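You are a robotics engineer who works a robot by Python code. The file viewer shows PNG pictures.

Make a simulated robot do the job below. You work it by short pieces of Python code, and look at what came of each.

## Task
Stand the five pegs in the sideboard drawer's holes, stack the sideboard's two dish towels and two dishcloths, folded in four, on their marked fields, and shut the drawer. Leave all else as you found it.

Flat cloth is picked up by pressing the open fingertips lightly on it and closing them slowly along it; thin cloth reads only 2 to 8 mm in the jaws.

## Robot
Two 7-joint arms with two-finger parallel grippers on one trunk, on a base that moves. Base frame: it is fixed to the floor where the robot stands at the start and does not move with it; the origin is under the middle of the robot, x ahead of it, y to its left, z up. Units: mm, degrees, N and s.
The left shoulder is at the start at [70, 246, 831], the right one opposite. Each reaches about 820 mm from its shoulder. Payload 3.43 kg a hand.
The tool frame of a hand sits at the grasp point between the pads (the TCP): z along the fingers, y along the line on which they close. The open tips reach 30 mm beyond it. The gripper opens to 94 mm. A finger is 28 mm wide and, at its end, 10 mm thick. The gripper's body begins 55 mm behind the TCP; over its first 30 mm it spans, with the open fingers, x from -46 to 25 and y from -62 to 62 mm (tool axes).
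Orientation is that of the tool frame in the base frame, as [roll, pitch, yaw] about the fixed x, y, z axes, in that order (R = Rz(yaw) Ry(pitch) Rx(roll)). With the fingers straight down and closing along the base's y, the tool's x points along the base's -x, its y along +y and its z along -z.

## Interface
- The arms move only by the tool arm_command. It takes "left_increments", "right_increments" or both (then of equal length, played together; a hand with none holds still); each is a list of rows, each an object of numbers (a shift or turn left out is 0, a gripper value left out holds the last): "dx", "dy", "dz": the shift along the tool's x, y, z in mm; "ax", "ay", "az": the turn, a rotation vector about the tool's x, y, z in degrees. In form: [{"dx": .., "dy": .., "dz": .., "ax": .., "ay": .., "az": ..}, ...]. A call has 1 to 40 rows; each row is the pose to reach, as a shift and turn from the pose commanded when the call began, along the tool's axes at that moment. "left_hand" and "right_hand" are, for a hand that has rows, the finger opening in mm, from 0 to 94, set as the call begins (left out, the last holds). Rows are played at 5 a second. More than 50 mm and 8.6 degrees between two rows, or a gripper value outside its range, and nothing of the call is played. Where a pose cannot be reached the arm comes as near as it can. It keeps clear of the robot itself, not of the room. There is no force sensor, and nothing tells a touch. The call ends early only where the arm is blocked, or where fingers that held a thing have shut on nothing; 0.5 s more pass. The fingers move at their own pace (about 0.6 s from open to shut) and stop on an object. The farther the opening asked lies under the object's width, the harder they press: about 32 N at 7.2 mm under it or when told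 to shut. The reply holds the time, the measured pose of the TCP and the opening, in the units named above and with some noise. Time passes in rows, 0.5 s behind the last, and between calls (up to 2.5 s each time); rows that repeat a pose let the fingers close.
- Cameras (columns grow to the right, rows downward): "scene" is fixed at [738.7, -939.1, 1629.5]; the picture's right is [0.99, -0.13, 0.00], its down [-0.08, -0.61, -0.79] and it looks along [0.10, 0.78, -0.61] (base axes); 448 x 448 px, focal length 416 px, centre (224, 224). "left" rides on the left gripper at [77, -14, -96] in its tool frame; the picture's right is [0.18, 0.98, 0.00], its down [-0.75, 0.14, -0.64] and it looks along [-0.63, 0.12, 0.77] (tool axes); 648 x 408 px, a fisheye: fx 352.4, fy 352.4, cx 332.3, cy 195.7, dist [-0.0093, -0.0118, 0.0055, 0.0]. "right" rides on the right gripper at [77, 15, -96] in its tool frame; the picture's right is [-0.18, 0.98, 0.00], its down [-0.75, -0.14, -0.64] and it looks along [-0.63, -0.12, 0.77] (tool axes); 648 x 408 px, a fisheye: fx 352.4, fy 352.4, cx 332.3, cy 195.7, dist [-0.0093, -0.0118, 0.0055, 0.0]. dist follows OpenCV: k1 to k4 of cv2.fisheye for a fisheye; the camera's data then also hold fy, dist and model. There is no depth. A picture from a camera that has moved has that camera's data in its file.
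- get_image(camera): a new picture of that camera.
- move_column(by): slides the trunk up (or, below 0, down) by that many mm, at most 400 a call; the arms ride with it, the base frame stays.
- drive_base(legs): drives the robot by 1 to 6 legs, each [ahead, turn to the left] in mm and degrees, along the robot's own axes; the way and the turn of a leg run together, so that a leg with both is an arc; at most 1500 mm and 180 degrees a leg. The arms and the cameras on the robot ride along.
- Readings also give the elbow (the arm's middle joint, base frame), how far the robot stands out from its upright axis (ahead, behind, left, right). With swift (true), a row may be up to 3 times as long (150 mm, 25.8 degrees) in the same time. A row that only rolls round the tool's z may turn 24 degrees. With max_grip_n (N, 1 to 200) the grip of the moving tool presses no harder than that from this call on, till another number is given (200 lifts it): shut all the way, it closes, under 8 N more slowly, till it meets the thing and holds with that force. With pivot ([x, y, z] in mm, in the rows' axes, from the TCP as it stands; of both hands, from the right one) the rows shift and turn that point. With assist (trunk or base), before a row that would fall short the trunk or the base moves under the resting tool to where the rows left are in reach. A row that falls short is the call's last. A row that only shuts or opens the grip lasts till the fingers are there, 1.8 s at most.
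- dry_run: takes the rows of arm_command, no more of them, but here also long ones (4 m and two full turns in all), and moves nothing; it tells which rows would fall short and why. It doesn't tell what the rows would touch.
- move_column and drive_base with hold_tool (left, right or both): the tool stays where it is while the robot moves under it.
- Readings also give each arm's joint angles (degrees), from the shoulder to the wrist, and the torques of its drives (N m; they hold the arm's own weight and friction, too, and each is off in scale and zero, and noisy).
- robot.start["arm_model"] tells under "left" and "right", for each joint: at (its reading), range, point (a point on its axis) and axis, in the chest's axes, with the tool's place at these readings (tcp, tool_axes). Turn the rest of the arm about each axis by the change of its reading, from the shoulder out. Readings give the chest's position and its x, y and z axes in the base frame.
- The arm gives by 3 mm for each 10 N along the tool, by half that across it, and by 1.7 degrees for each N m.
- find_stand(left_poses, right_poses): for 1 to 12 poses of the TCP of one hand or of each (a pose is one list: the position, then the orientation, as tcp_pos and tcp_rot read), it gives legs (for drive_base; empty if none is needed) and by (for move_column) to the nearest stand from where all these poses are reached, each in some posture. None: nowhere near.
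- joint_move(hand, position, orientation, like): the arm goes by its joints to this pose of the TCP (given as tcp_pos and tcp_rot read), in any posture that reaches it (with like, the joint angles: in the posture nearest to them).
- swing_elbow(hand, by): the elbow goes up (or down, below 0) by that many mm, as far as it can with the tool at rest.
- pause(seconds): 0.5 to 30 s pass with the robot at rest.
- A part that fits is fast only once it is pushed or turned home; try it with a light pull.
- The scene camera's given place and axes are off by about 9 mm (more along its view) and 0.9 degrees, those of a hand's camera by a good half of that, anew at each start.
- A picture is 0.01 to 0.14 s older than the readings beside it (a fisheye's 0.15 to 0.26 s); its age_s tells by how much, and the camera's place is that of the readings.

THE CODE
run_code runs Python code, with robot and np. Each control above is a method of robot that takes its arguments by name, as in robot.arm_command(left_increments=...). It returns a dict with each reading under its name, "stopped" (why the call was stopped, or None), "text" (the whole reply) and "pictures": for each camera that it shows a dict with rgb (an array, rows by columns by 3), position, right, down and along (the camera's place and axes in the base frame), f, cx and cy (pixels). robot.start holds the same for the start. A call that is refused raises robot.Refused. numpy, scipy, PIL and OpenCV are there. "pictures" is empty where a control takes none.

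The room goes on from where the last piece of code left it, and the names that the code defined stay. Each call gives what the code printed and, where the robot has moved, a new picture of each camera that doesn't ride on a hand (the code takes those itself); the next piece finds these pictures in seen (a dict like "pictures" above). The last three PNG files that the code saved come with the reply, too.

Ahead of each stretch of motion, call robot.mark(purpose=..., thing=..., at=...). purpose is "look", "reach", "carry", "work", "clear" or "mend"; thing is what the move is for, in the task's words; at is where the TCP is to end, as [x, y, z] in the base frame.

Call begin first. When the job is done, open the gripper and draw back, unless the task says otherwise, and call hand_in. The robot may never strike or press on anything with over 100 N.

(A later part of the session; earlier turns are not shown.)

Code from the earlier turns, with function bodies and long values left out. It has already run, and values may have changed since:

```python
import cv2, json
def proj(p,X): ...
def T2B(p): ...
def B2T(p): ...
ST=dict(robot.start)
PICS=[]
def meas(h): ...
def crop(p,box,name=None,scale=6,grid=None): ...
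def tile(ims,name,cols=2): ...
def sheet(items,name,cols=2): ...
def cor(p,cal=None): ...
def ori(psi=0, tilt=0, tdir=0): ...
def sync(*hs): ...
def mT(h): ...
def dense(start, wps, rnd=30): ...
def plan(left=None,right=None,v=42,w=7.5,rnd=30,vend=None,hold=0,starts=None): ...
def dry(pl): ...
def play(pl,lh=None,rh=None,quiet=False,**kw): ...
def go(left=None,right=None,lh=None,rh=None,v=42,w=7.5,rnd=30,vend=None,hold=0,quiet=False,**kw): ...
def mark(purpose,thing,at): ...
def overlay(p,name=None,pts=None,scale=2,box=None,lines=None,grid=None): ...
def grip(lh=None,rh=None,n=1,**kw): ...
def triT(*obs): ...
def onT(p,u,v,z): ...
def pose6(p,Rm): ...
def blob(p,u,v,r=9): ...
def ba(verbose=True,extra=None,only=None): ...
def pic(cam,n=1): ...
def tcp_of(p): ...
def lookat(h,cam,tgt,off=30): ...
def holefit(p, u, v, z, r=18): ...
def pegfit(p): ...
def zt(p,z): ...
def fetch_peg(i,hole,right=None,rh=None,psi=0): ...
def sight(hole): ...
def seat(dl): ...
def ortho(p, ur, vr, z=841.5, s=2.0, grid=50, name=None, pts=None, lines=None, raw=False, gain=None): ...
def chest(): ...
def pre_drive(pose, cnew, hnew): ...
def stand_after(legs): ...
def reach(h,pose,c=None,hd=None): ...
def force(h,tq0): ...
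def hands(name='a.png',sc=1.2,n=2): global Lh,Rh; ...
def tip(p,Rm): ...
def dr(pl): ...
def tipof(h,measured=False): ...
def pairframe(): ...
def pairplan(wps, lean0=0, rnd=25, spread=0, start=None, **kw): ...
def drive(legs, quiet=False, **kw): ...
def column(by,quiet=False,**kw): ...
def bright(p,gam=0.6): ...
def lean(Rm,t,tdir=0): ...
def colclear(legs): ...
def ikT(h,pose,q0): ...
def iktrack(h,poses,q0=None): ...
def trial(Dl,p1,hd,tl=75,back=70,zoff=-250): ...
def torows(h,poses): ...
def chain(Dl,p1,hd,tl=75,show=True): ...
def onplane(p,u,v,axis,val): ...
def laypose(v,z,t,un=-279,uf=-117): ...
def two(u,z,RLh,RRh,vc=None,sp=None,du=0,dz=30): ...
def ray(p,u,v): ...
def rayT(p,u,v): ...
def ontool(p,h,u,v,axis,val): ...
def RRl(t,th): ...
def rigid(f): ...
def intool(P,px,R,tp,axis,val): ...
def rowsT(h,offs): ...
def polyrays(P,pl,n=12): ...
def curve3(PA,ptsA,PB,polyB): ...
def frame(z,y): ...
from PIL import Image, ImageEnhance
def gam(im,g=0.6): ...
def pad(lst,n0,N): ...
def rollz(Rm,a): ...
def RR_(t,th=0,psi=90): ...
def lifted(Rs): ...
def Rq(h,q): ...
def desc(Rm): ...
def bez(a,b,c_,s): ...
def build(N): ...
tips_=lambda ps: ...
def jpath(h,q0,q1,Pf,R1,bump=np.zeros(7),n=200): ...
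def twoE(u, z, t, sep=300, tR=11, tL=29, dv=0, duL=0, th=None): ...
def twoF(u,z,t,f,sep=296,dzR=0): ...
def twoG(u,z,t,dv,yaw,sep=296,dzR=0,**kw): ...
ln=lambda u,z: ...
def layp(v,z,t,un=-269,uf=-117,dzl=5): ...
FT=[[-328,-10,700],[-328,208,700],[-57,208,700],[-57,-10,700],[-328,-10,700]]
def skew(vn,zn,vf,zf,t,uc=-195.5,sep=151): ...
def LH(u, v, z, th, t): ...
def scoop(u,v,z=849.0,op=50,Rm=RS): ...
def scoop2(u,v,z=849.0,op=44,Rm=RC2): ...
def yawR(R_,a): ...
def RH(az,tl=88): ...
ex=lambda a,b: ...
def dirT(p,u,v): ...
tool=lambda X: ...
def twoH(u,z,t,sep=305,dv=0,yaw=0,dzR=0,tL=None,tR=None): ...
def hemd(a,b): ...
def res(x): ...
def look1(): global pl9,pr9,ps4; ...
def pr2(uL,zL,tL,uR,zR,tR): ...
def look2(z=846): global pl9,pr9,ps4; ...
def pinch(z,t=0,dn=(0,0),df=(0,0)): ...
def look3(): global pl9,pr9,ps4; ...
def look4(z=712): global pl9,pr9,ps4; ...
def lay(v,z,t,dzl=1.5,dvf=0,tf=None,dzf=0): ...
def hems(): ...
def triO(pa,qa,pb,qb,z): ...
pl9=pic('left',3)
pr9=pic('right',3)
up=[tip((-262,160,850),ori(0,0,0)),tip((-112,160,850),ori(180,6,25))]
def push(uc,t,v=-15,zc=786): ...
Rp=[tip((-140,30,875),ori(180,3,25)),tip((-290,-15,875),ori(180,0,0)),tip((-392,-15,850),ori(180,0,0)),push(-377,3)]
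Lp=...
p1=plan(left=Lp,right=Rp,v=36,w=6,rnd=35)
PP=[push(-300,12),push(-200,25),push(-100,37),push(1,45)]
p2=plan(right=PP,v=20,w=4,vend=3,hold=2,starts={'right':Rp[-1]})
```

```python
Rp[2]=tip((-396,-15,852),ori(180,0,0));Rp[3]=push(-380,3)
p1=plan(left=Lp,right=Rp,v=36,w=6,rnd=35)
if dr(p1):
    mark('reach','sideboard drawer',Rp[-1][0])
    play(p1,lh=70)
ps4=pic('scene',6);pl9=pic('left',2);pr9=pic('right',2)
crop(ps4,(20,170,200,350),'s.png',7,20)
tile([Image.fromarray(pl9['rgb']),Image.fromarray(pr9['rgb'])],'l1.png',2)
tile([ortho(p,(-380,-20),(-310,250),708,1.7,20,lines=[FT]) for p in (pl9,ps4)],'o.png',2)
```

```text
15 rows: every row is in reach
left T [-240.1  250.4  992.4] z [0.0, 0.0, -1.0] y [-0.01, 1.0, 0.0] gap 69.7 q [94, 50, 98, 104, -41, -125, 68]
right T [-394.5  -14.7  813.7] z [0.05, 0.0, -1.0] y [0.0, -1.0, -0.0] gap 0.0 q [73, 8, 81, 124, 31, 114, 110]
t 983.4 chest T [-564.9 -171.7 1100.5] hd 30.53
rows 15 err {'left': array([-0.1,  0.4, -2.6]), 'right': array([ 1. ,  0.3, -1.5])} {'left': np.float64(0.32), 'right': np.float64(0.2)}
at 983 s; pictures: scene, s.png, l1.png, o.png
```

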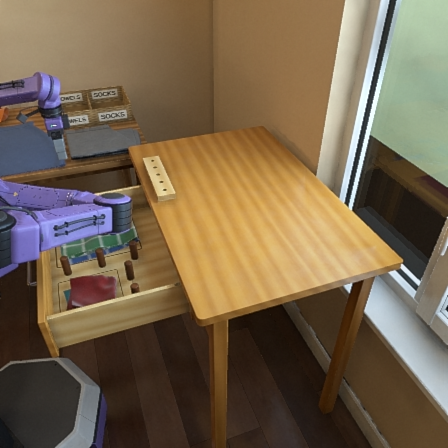

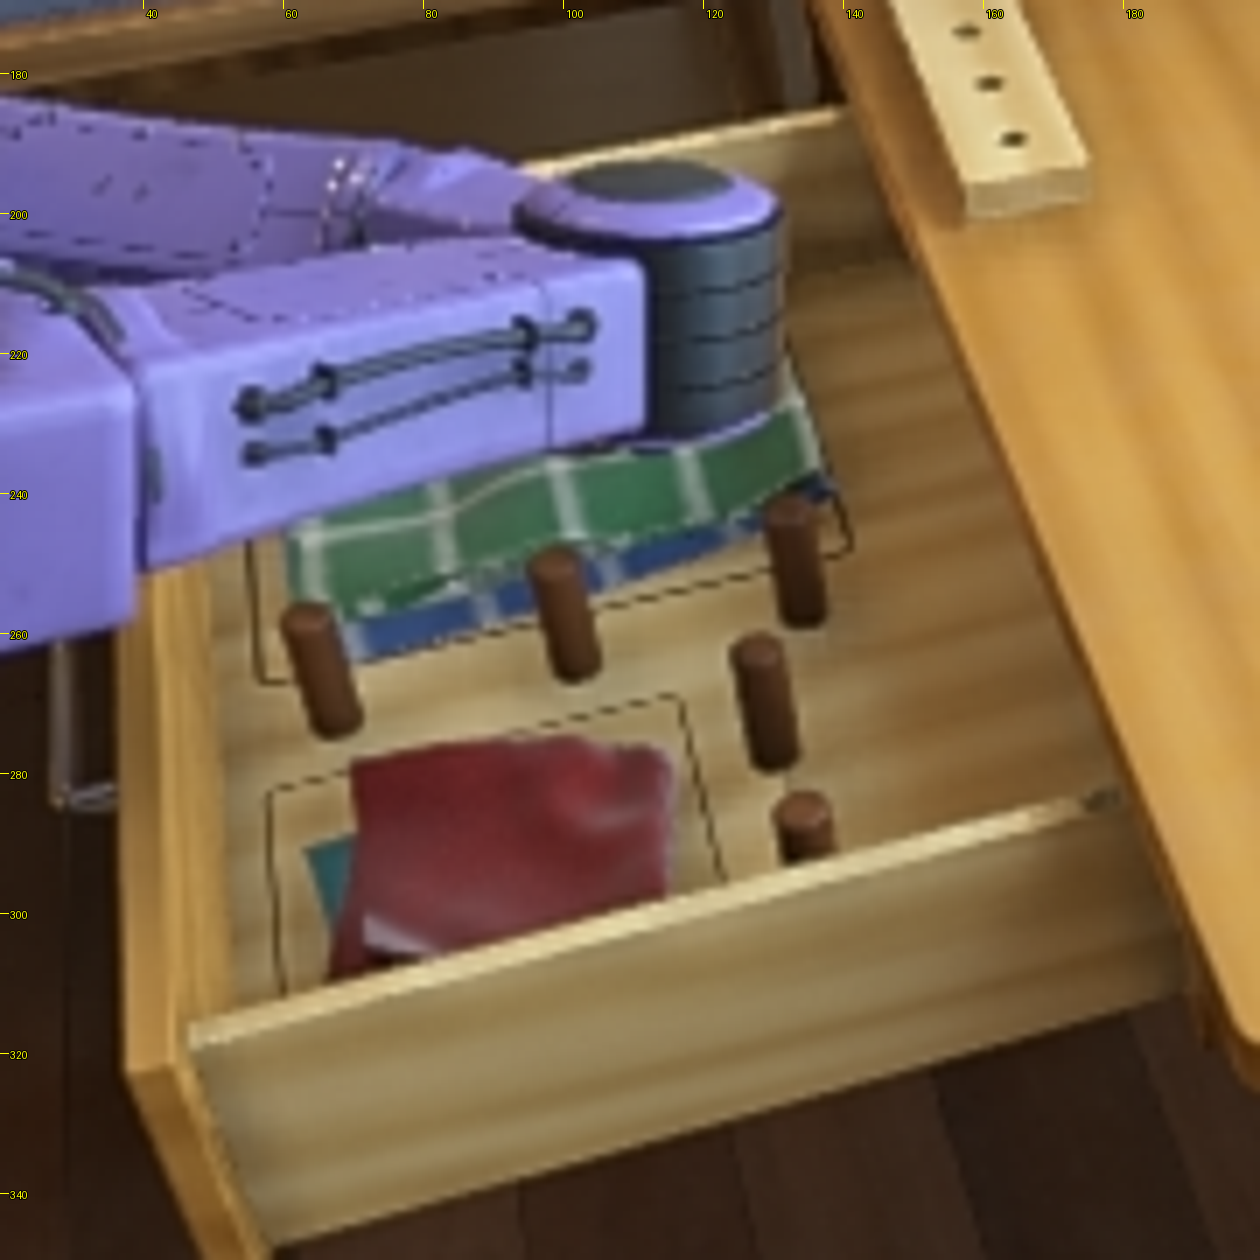

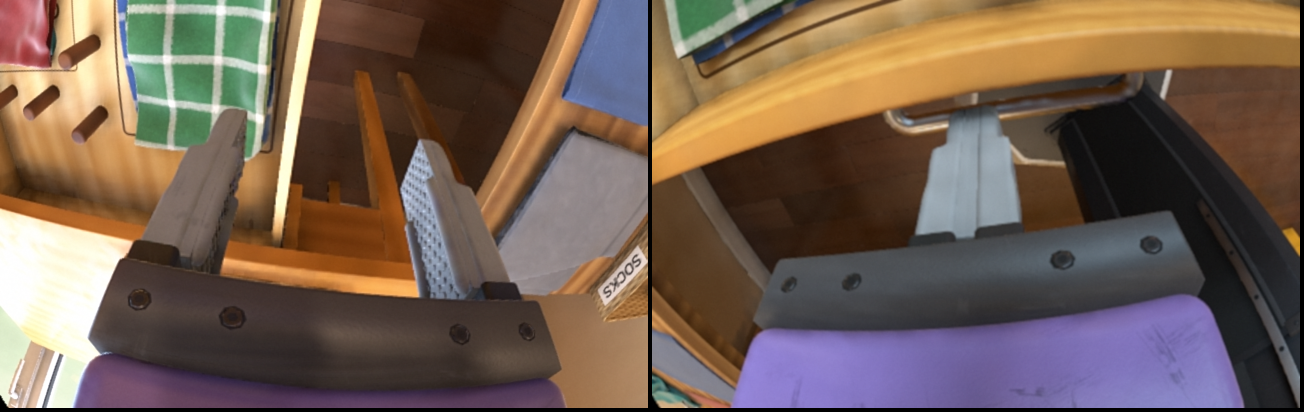

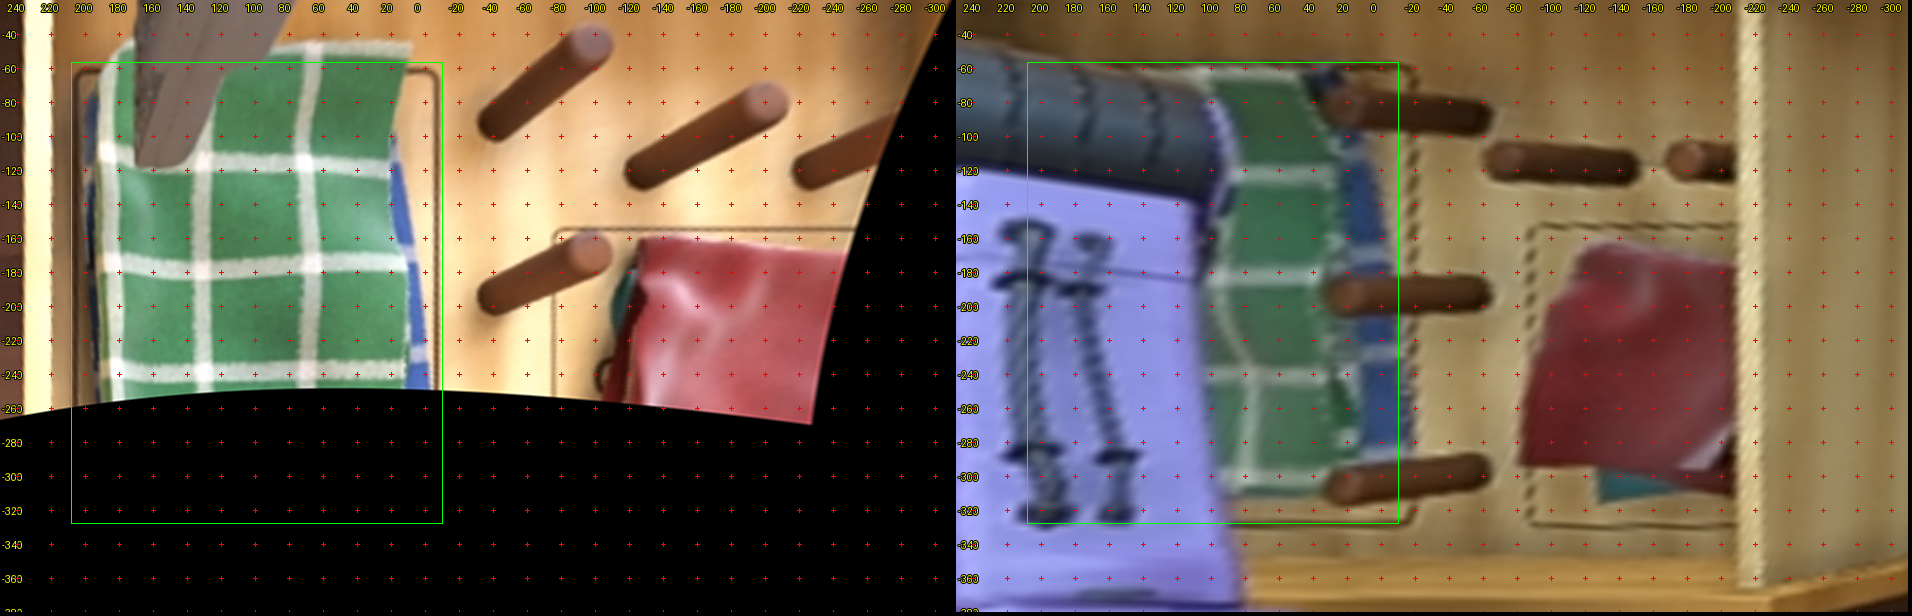

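```python
for p in PICS[-48:]:
    if p['cam']!='scene': print(p['id'],p['cam'],B2T(p['position']).round())
```

```text
667 left [ -93.   47. 1012.]
668 right [ -25. -264. 1039.]
670 left [ -39. -202. 1004.]
671 right [ 265. -215. 1006.]
673 left [ -37. -203.  969.]
674 right [ 263. -212.  968.]
676 left [ -37. -203.  969.]
677 right [ 264. -212.  969.]
679 left [ -94.  -88. 1176.]
680 right [ 168. -239. 1177.]
682 left [-338.    4. 1177.]
683 right [ -35.    9. 1177.]
685 left [-337.    4. 1022.]
686 right [ -35.    9. 1023.]
688 left [-342.   33. 1012.]
689 right [ -38.   55. 1006.]
691 left [-342.   20.  972.]
692 right [-38.  35. 968.]
694 left [-341.  101.  919.]
695 right [-39. 116. 922.]
696 left [-341.  101.  919.]
697 right [-40. 116. 922.]
700 left [-343.  158.  855.]
701 right [-39. 159. 859.]
703 left [-343.  157.  942.]
704 right [-38. 157. 944.]
705 left [-343.  157.  942.]
706 right [-38. 157. 944.]
709 left [-339.  146.  973.]
710 right [-47. 140. 981.]
712 left [-317.  235. 1088.]
713 right [-324.  -28.  914.]
at 983 s; pictures: none, as the robot has not moved
```

```python
tile([ortho(PICS[i],(-345,-135),(-295,-65),715,4,20) for i in (685,686)],'o.png',2)
tile([ortho(PICS[i],(-345,-135),(-295,-65),715,4,20) for i in (688,689)],'o2.png',2)
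```

```text
at 983 s; pictures: o.png, o2.png
```

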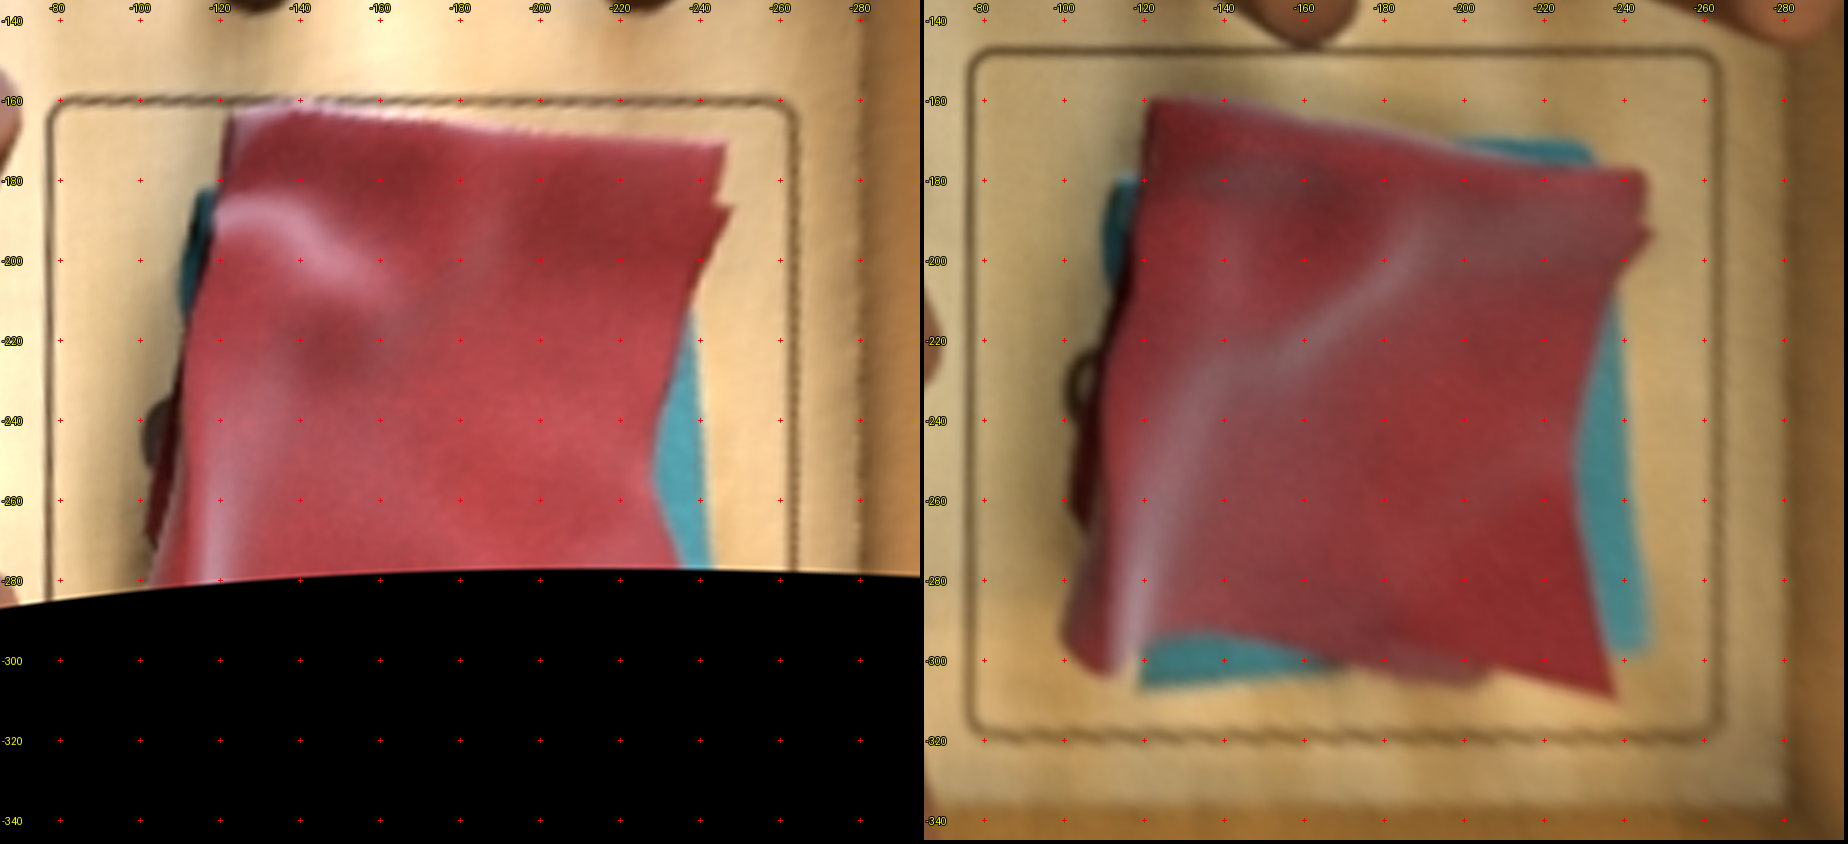

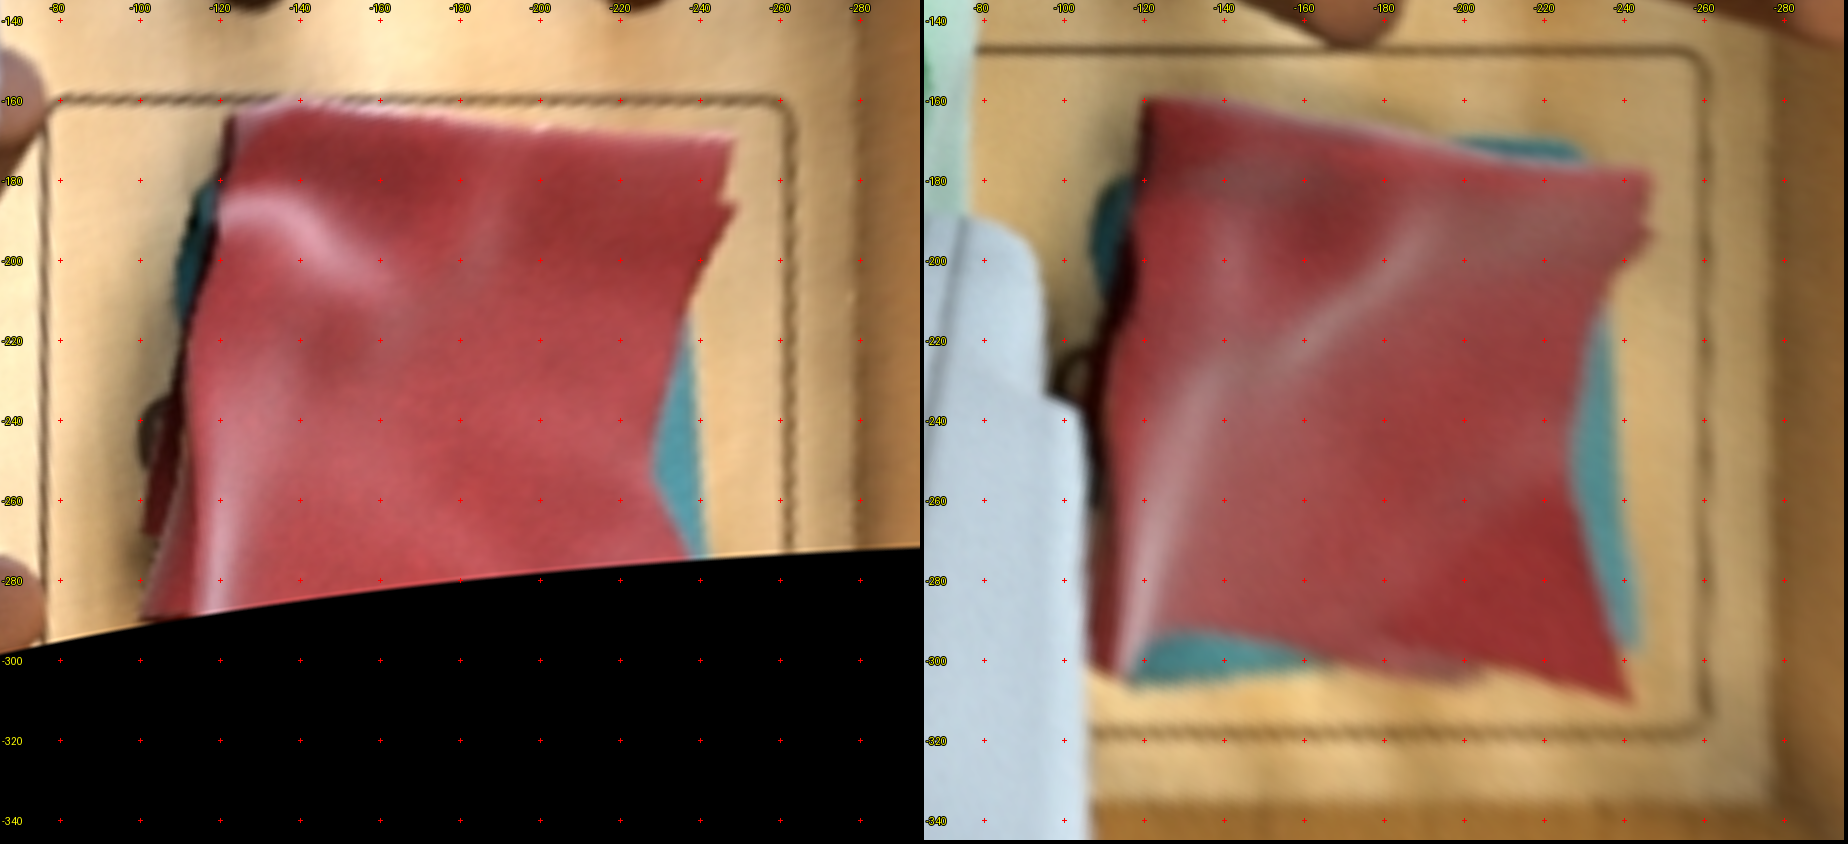

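```python
PP=[push(-355,5),push(-300,12),push(-200,25),push(-100,37),push(-30,43),push(0,45)]
pa=plan(right=[push(-366,4)],v=7,vend=7)
pb=plan(right=PP[1:5],v=18,w=4,vend=9,starts={'right':pa['right'][-1]})
pc=plan(right=PP[5:],v=7,w=4,vend=2.5,hold=2,starts={'right':PP[4]})
p2={'right':pa['right']+pb['right']+pc['right']}
print(len(p2['right']),[round(tips_(p)[0]) for p in p2['right']])
if dr(p2):
    mark('work','sideboard drawer',PP[-1][0])
    r=play(p2)
    print(ST['right_joint torques'])
ps4=pic('scene',6);pl9=pic('left',2);pr9=pic('right',2)
crop(ps4,(100,150,260,370),'s.png',6,20)
tile([Image.fromarray(pl9['rgb']),Image.fromarray(pr9['rgb'])],'l1.png',2)
```

```text
32 [-391, -386, -380, -372, -357, -338, -320, -301, -283, -264, -245, -227, -208, -190, -172, -153, -135, -117, -99, -81, -63, -49, -40, -38, -33, -27, -21, -16, -12, -10, -10, -10]
32 rows: every row is in reach
left T [-240.4  250.5  992.3] z [0.0, 0.0, -1.0] y [-0.01, 1.0, 0.0] gap 69.7 q [94, 50, 98, 104, -41, -125, 68]
right T [-30.6 -15.3 796.9] z [0.7, 0.0, -0.71] y [0.0, -1.0, 0.0] gap 0.0 q [92, 26, 60, 104, 11, 100, 93]
t 989.9 chest T [-565.2 -171.6 1100.5] hd 30.54
rows 32 err {'right': array([ 0.5, -0.3, -0.4])} {'right': np.float64(0.29)}
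[18.48, 1.53, 7.31, -1.51, -1.22, 0.18, 0.11]
at 990 s; pictures: scene, s.png, l1.png
```

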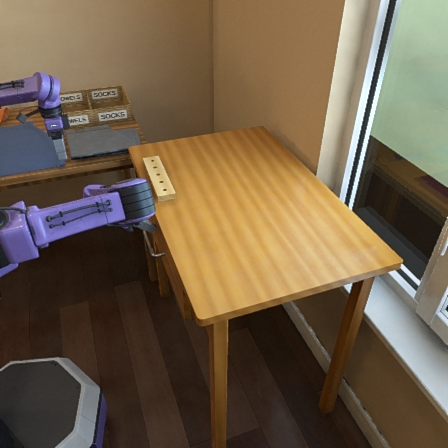

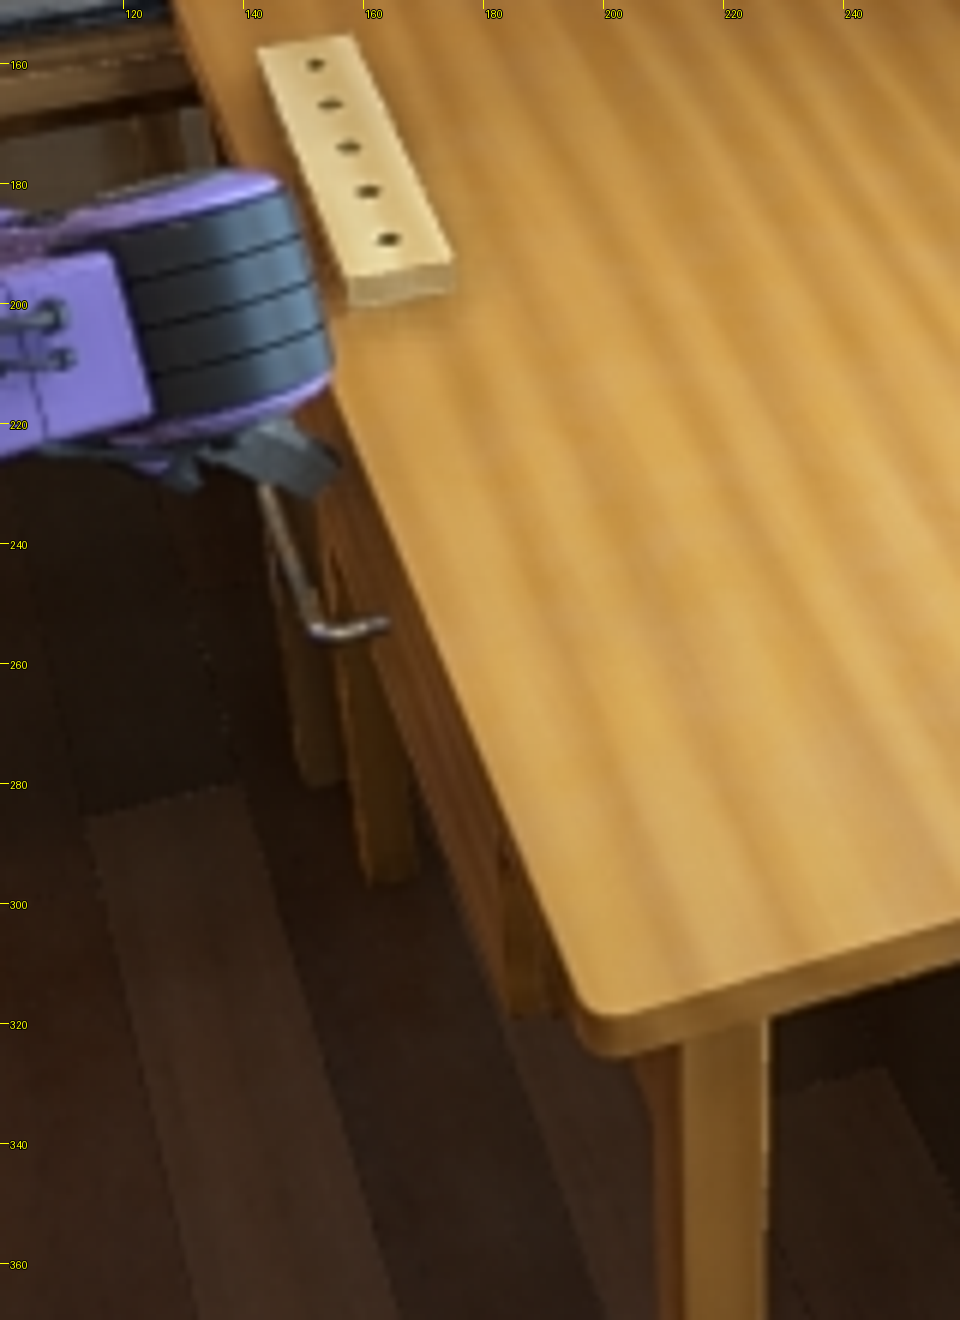

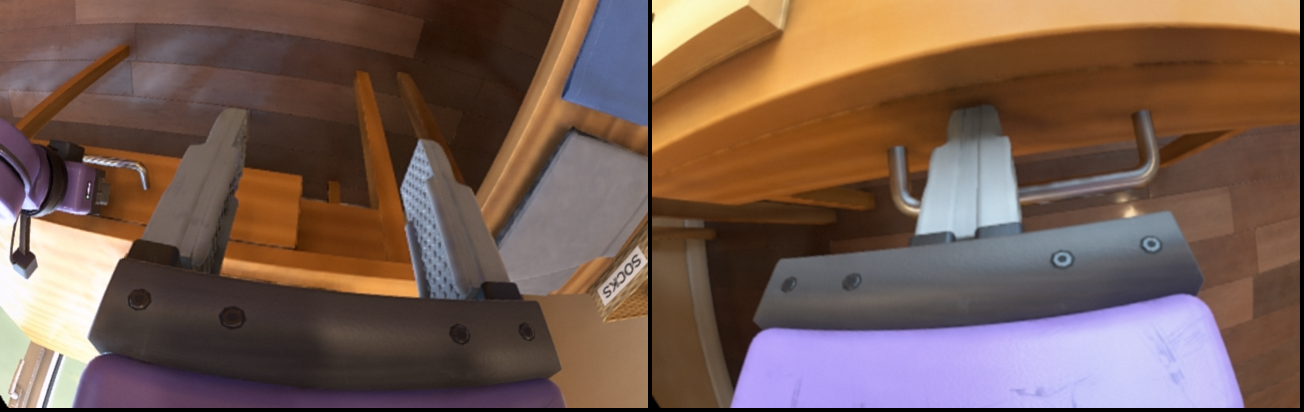

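```python
p0=robot.start['pictures']['scene']
firsts=[p for p in PICS[:12] if p['cam']=='scene'];print([p['id'] for p in firsts])
ps4=pic('scene',10)
ref=firsts[0] if firsts else p0
tile([gam(crop(p,(135,225,205,330),None,12,5),0.55) for p in (ref,ps4)],'s.png',2)
g=lambda p:cv2.GaussianBlur(p['rgb'].astype(np.float32).mean(2),(0,0),0.6)
for box in [(146,244,168,260),(178,295,194,323),(196,305,230,328)]:
    x0,y0,x1,y1=box;A=g(ref)[y0:y1,x0:x1];B=g(ps4)[y0:y1,x0:x1]
    best=[]
    for dx in np.arange(-4,4.01,0.1):
        for dy in np.arange(-2,2.01,0.1):
            Bs=cv2.warpAffine(g(ps4),np.float32([[1,0,-dx-x0],[0,1,-dy-y0]]),(x1-x0,y1-y0),flags=cv2.INTER_CUBIC)
            best.append((np.corrcoef(A.ravel(),Bs.ravel())[0,1],dx,dy))
    print(box,np.round(max(best),2))
print(proj(cor(ps4),T2B([-36.5,-101,740])),proj(cor(ps4),T2B([-46.5,-101,740])))
```

```text
[2, 5, 10]
(146, 244, 168, 260) [1.  0.  0.1]
(178, 295, 194, 323) [ 1.   0.  -0.1]
(196, 305, 230, 328) [1.  0.1 0. ]
[152.6 255.2] [149.5 255.9]
at 990 s; pictures: s.png
```

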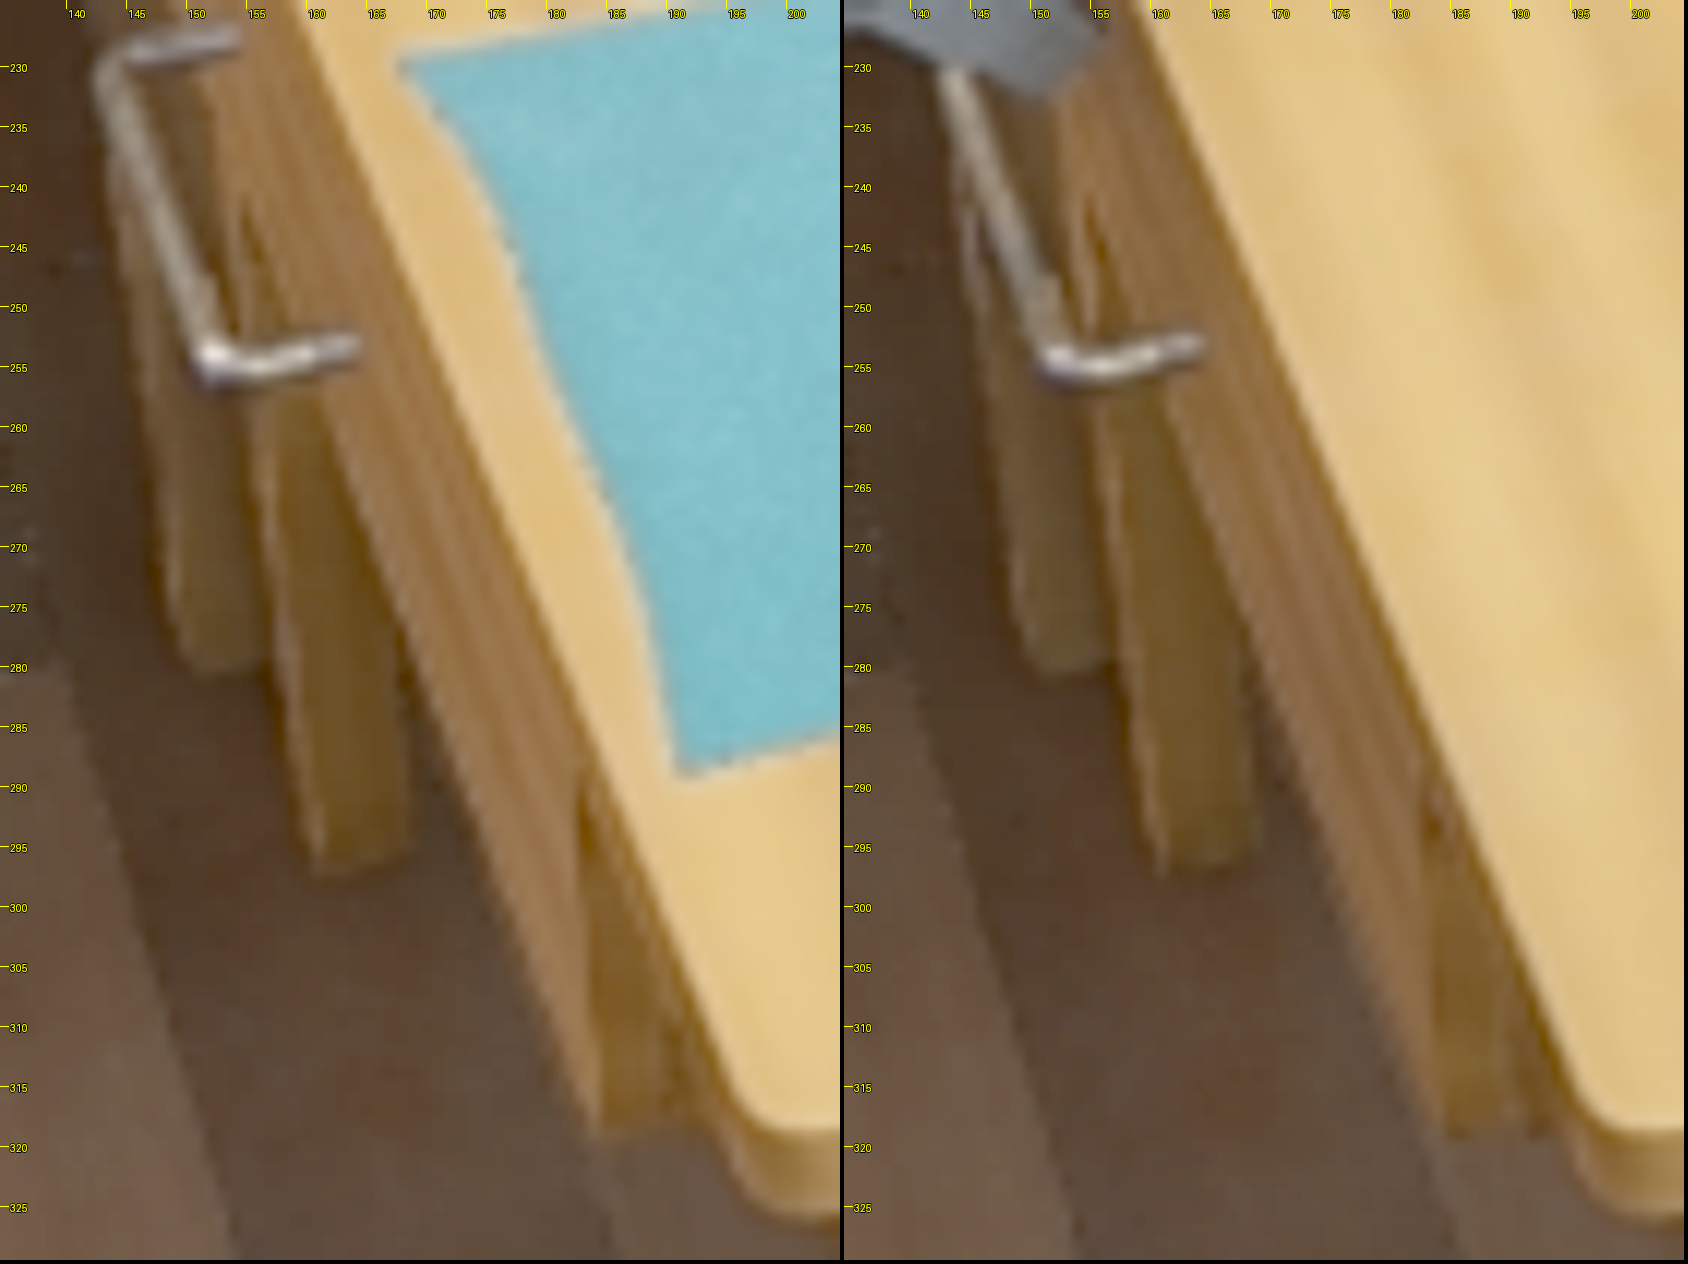

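```python
Rp=[tip((-60,-18,812),ori(180,42,0)),tip((-165,-95,900),ori(180,22,0))]
p1=plan(right=Rp,v=30,w=6,rnd=30)
if dr(p1):
    mark('clear','sideboard drawer',Rp[-1][0])
    play(p1,rh=70)
ps4=pic('scene',8)
tile([Image.fromarray(p['rgb']).resize((896,896),Image.BICUBIC) for p in (ref,ps4)],'s.png',2)
for box in [(148,246,168,260),(178,295,194,323),(196,305,230,328),(156,188,178,202),(70,84,135,160)]:
    x0,y0,x1,y1=box;A=g(ref)[y0:y1,x0:x1];G=g(ps4)
    best=[]
    for dx in np.arange(-3,3.01,0.1):
        for dy in np.arange(-2,2.01,0.1):
            Bs=cv2.warpAffine(G,np.float32([[1,0,-dx-x0],[0,1,-dy-y0]]),(x1-x0,y1-y0),flags=cv2.INTER_CUBIC)
            best.append((np.corrcoef(A.ravel(),Bs.ravel())[0,1],dx,dy))
    print(box,np.round(max(best),2))
tile([Image.fromarray(pic('left')['rgb']),Image.fromarray(pic('right')['rgb'])],'l1.png',2)
```

```text
10 rows: every row is in reach
left T [-240.2  250.1  992.4] z [0.0, 0.0, -1.0] y [-0.01, 1.0, 0.0] gap 69.7 q [94, 50, 98, 104, -41, -125, 68]
right T [-175.1  -95.3  926.5] z [0.38, 0.0, -0.93] y [-0.0, -1.0, -0.0] gap 70.0 q [105, 44, 78, 137, 40, 114, 86]
t 992.4 chest T [-565.  -171.9 1100.5] hd 30.53
rows 10 err {'right': array([ 1.1, -0.3, -1.3])} {'right': np.float64(0.21)}
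(148, 246, 168, 260) [ 1.  -0.1  0. ]
(178, 295, 194, 323) [ 1.  -0.1 -0.2]
(196, 305, 230, 328) [1.  0.1 0. ]
(156, 188, 178, 202) [ 0.6  0.2 -0.1]
(70, 84, 135, 160) [0.7 0.1 0. ]
at 992 s; pictures: scene, s.png, l1.png
```

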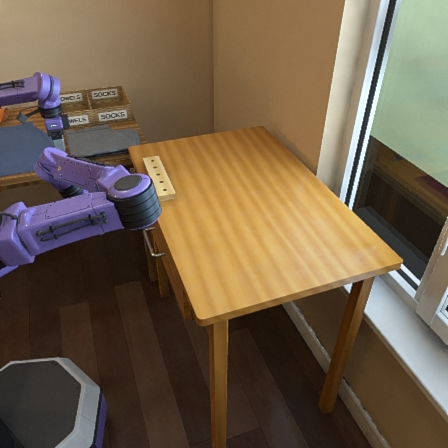

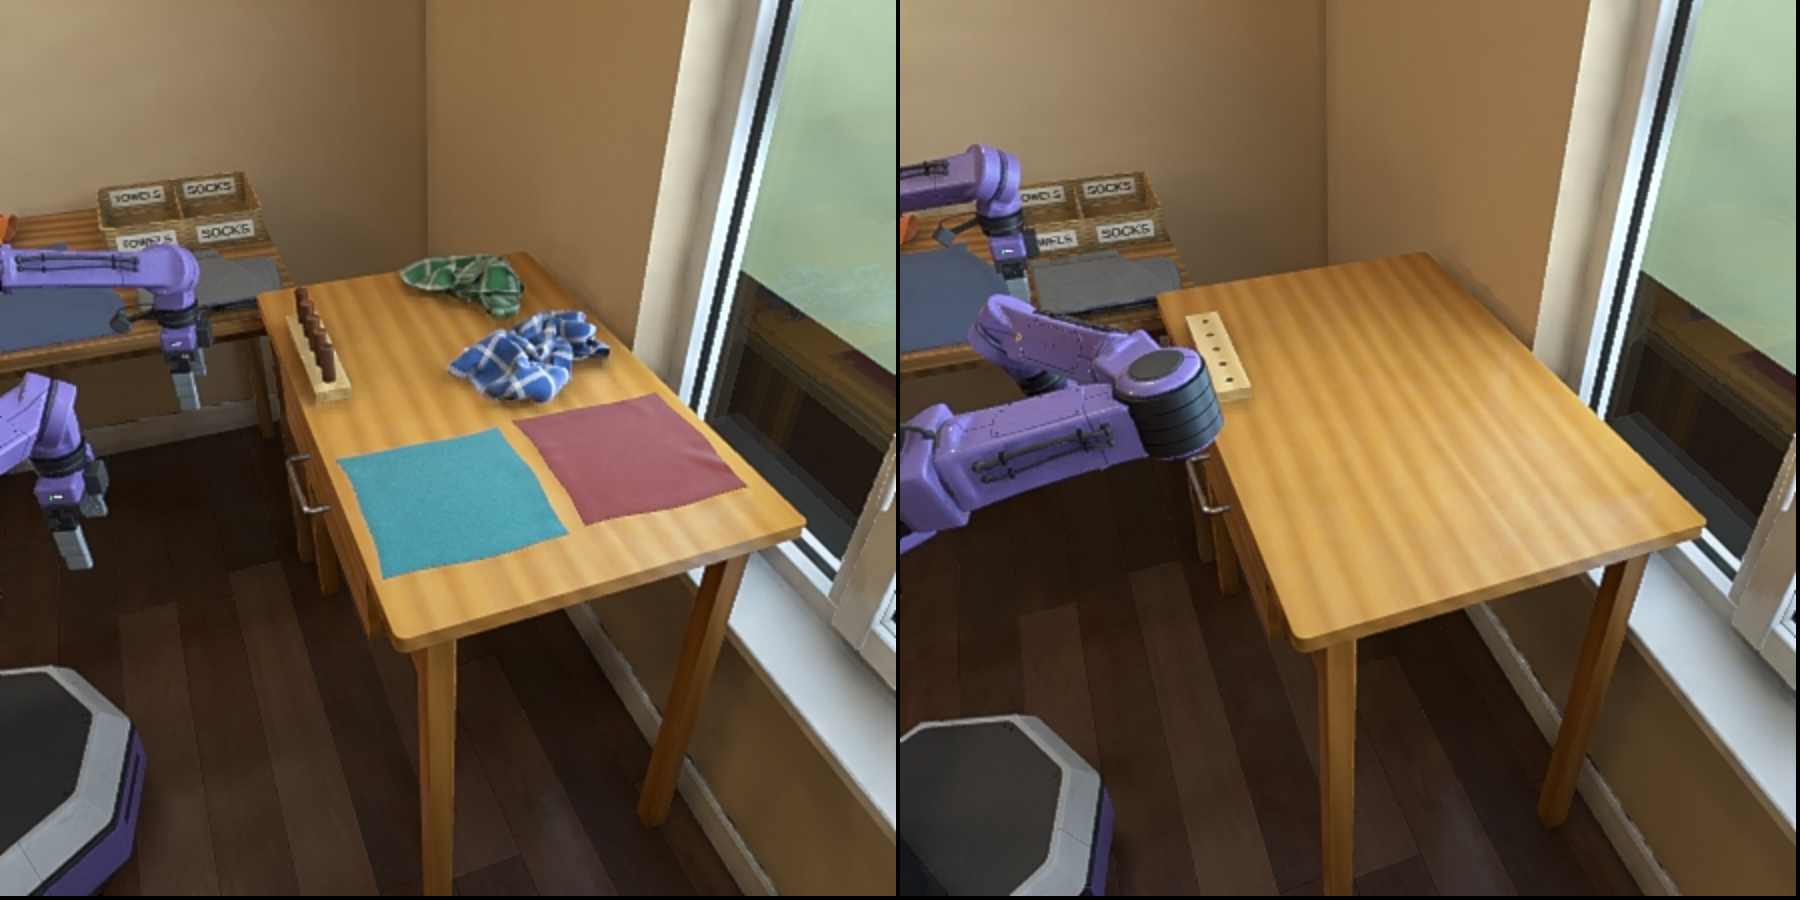

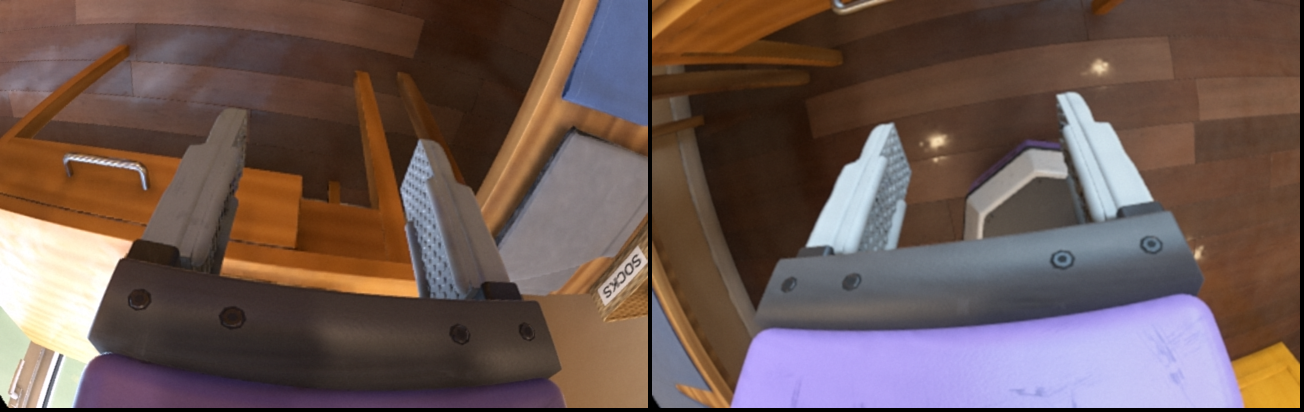

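Request:
hand_in()

```text
Handed in.
```

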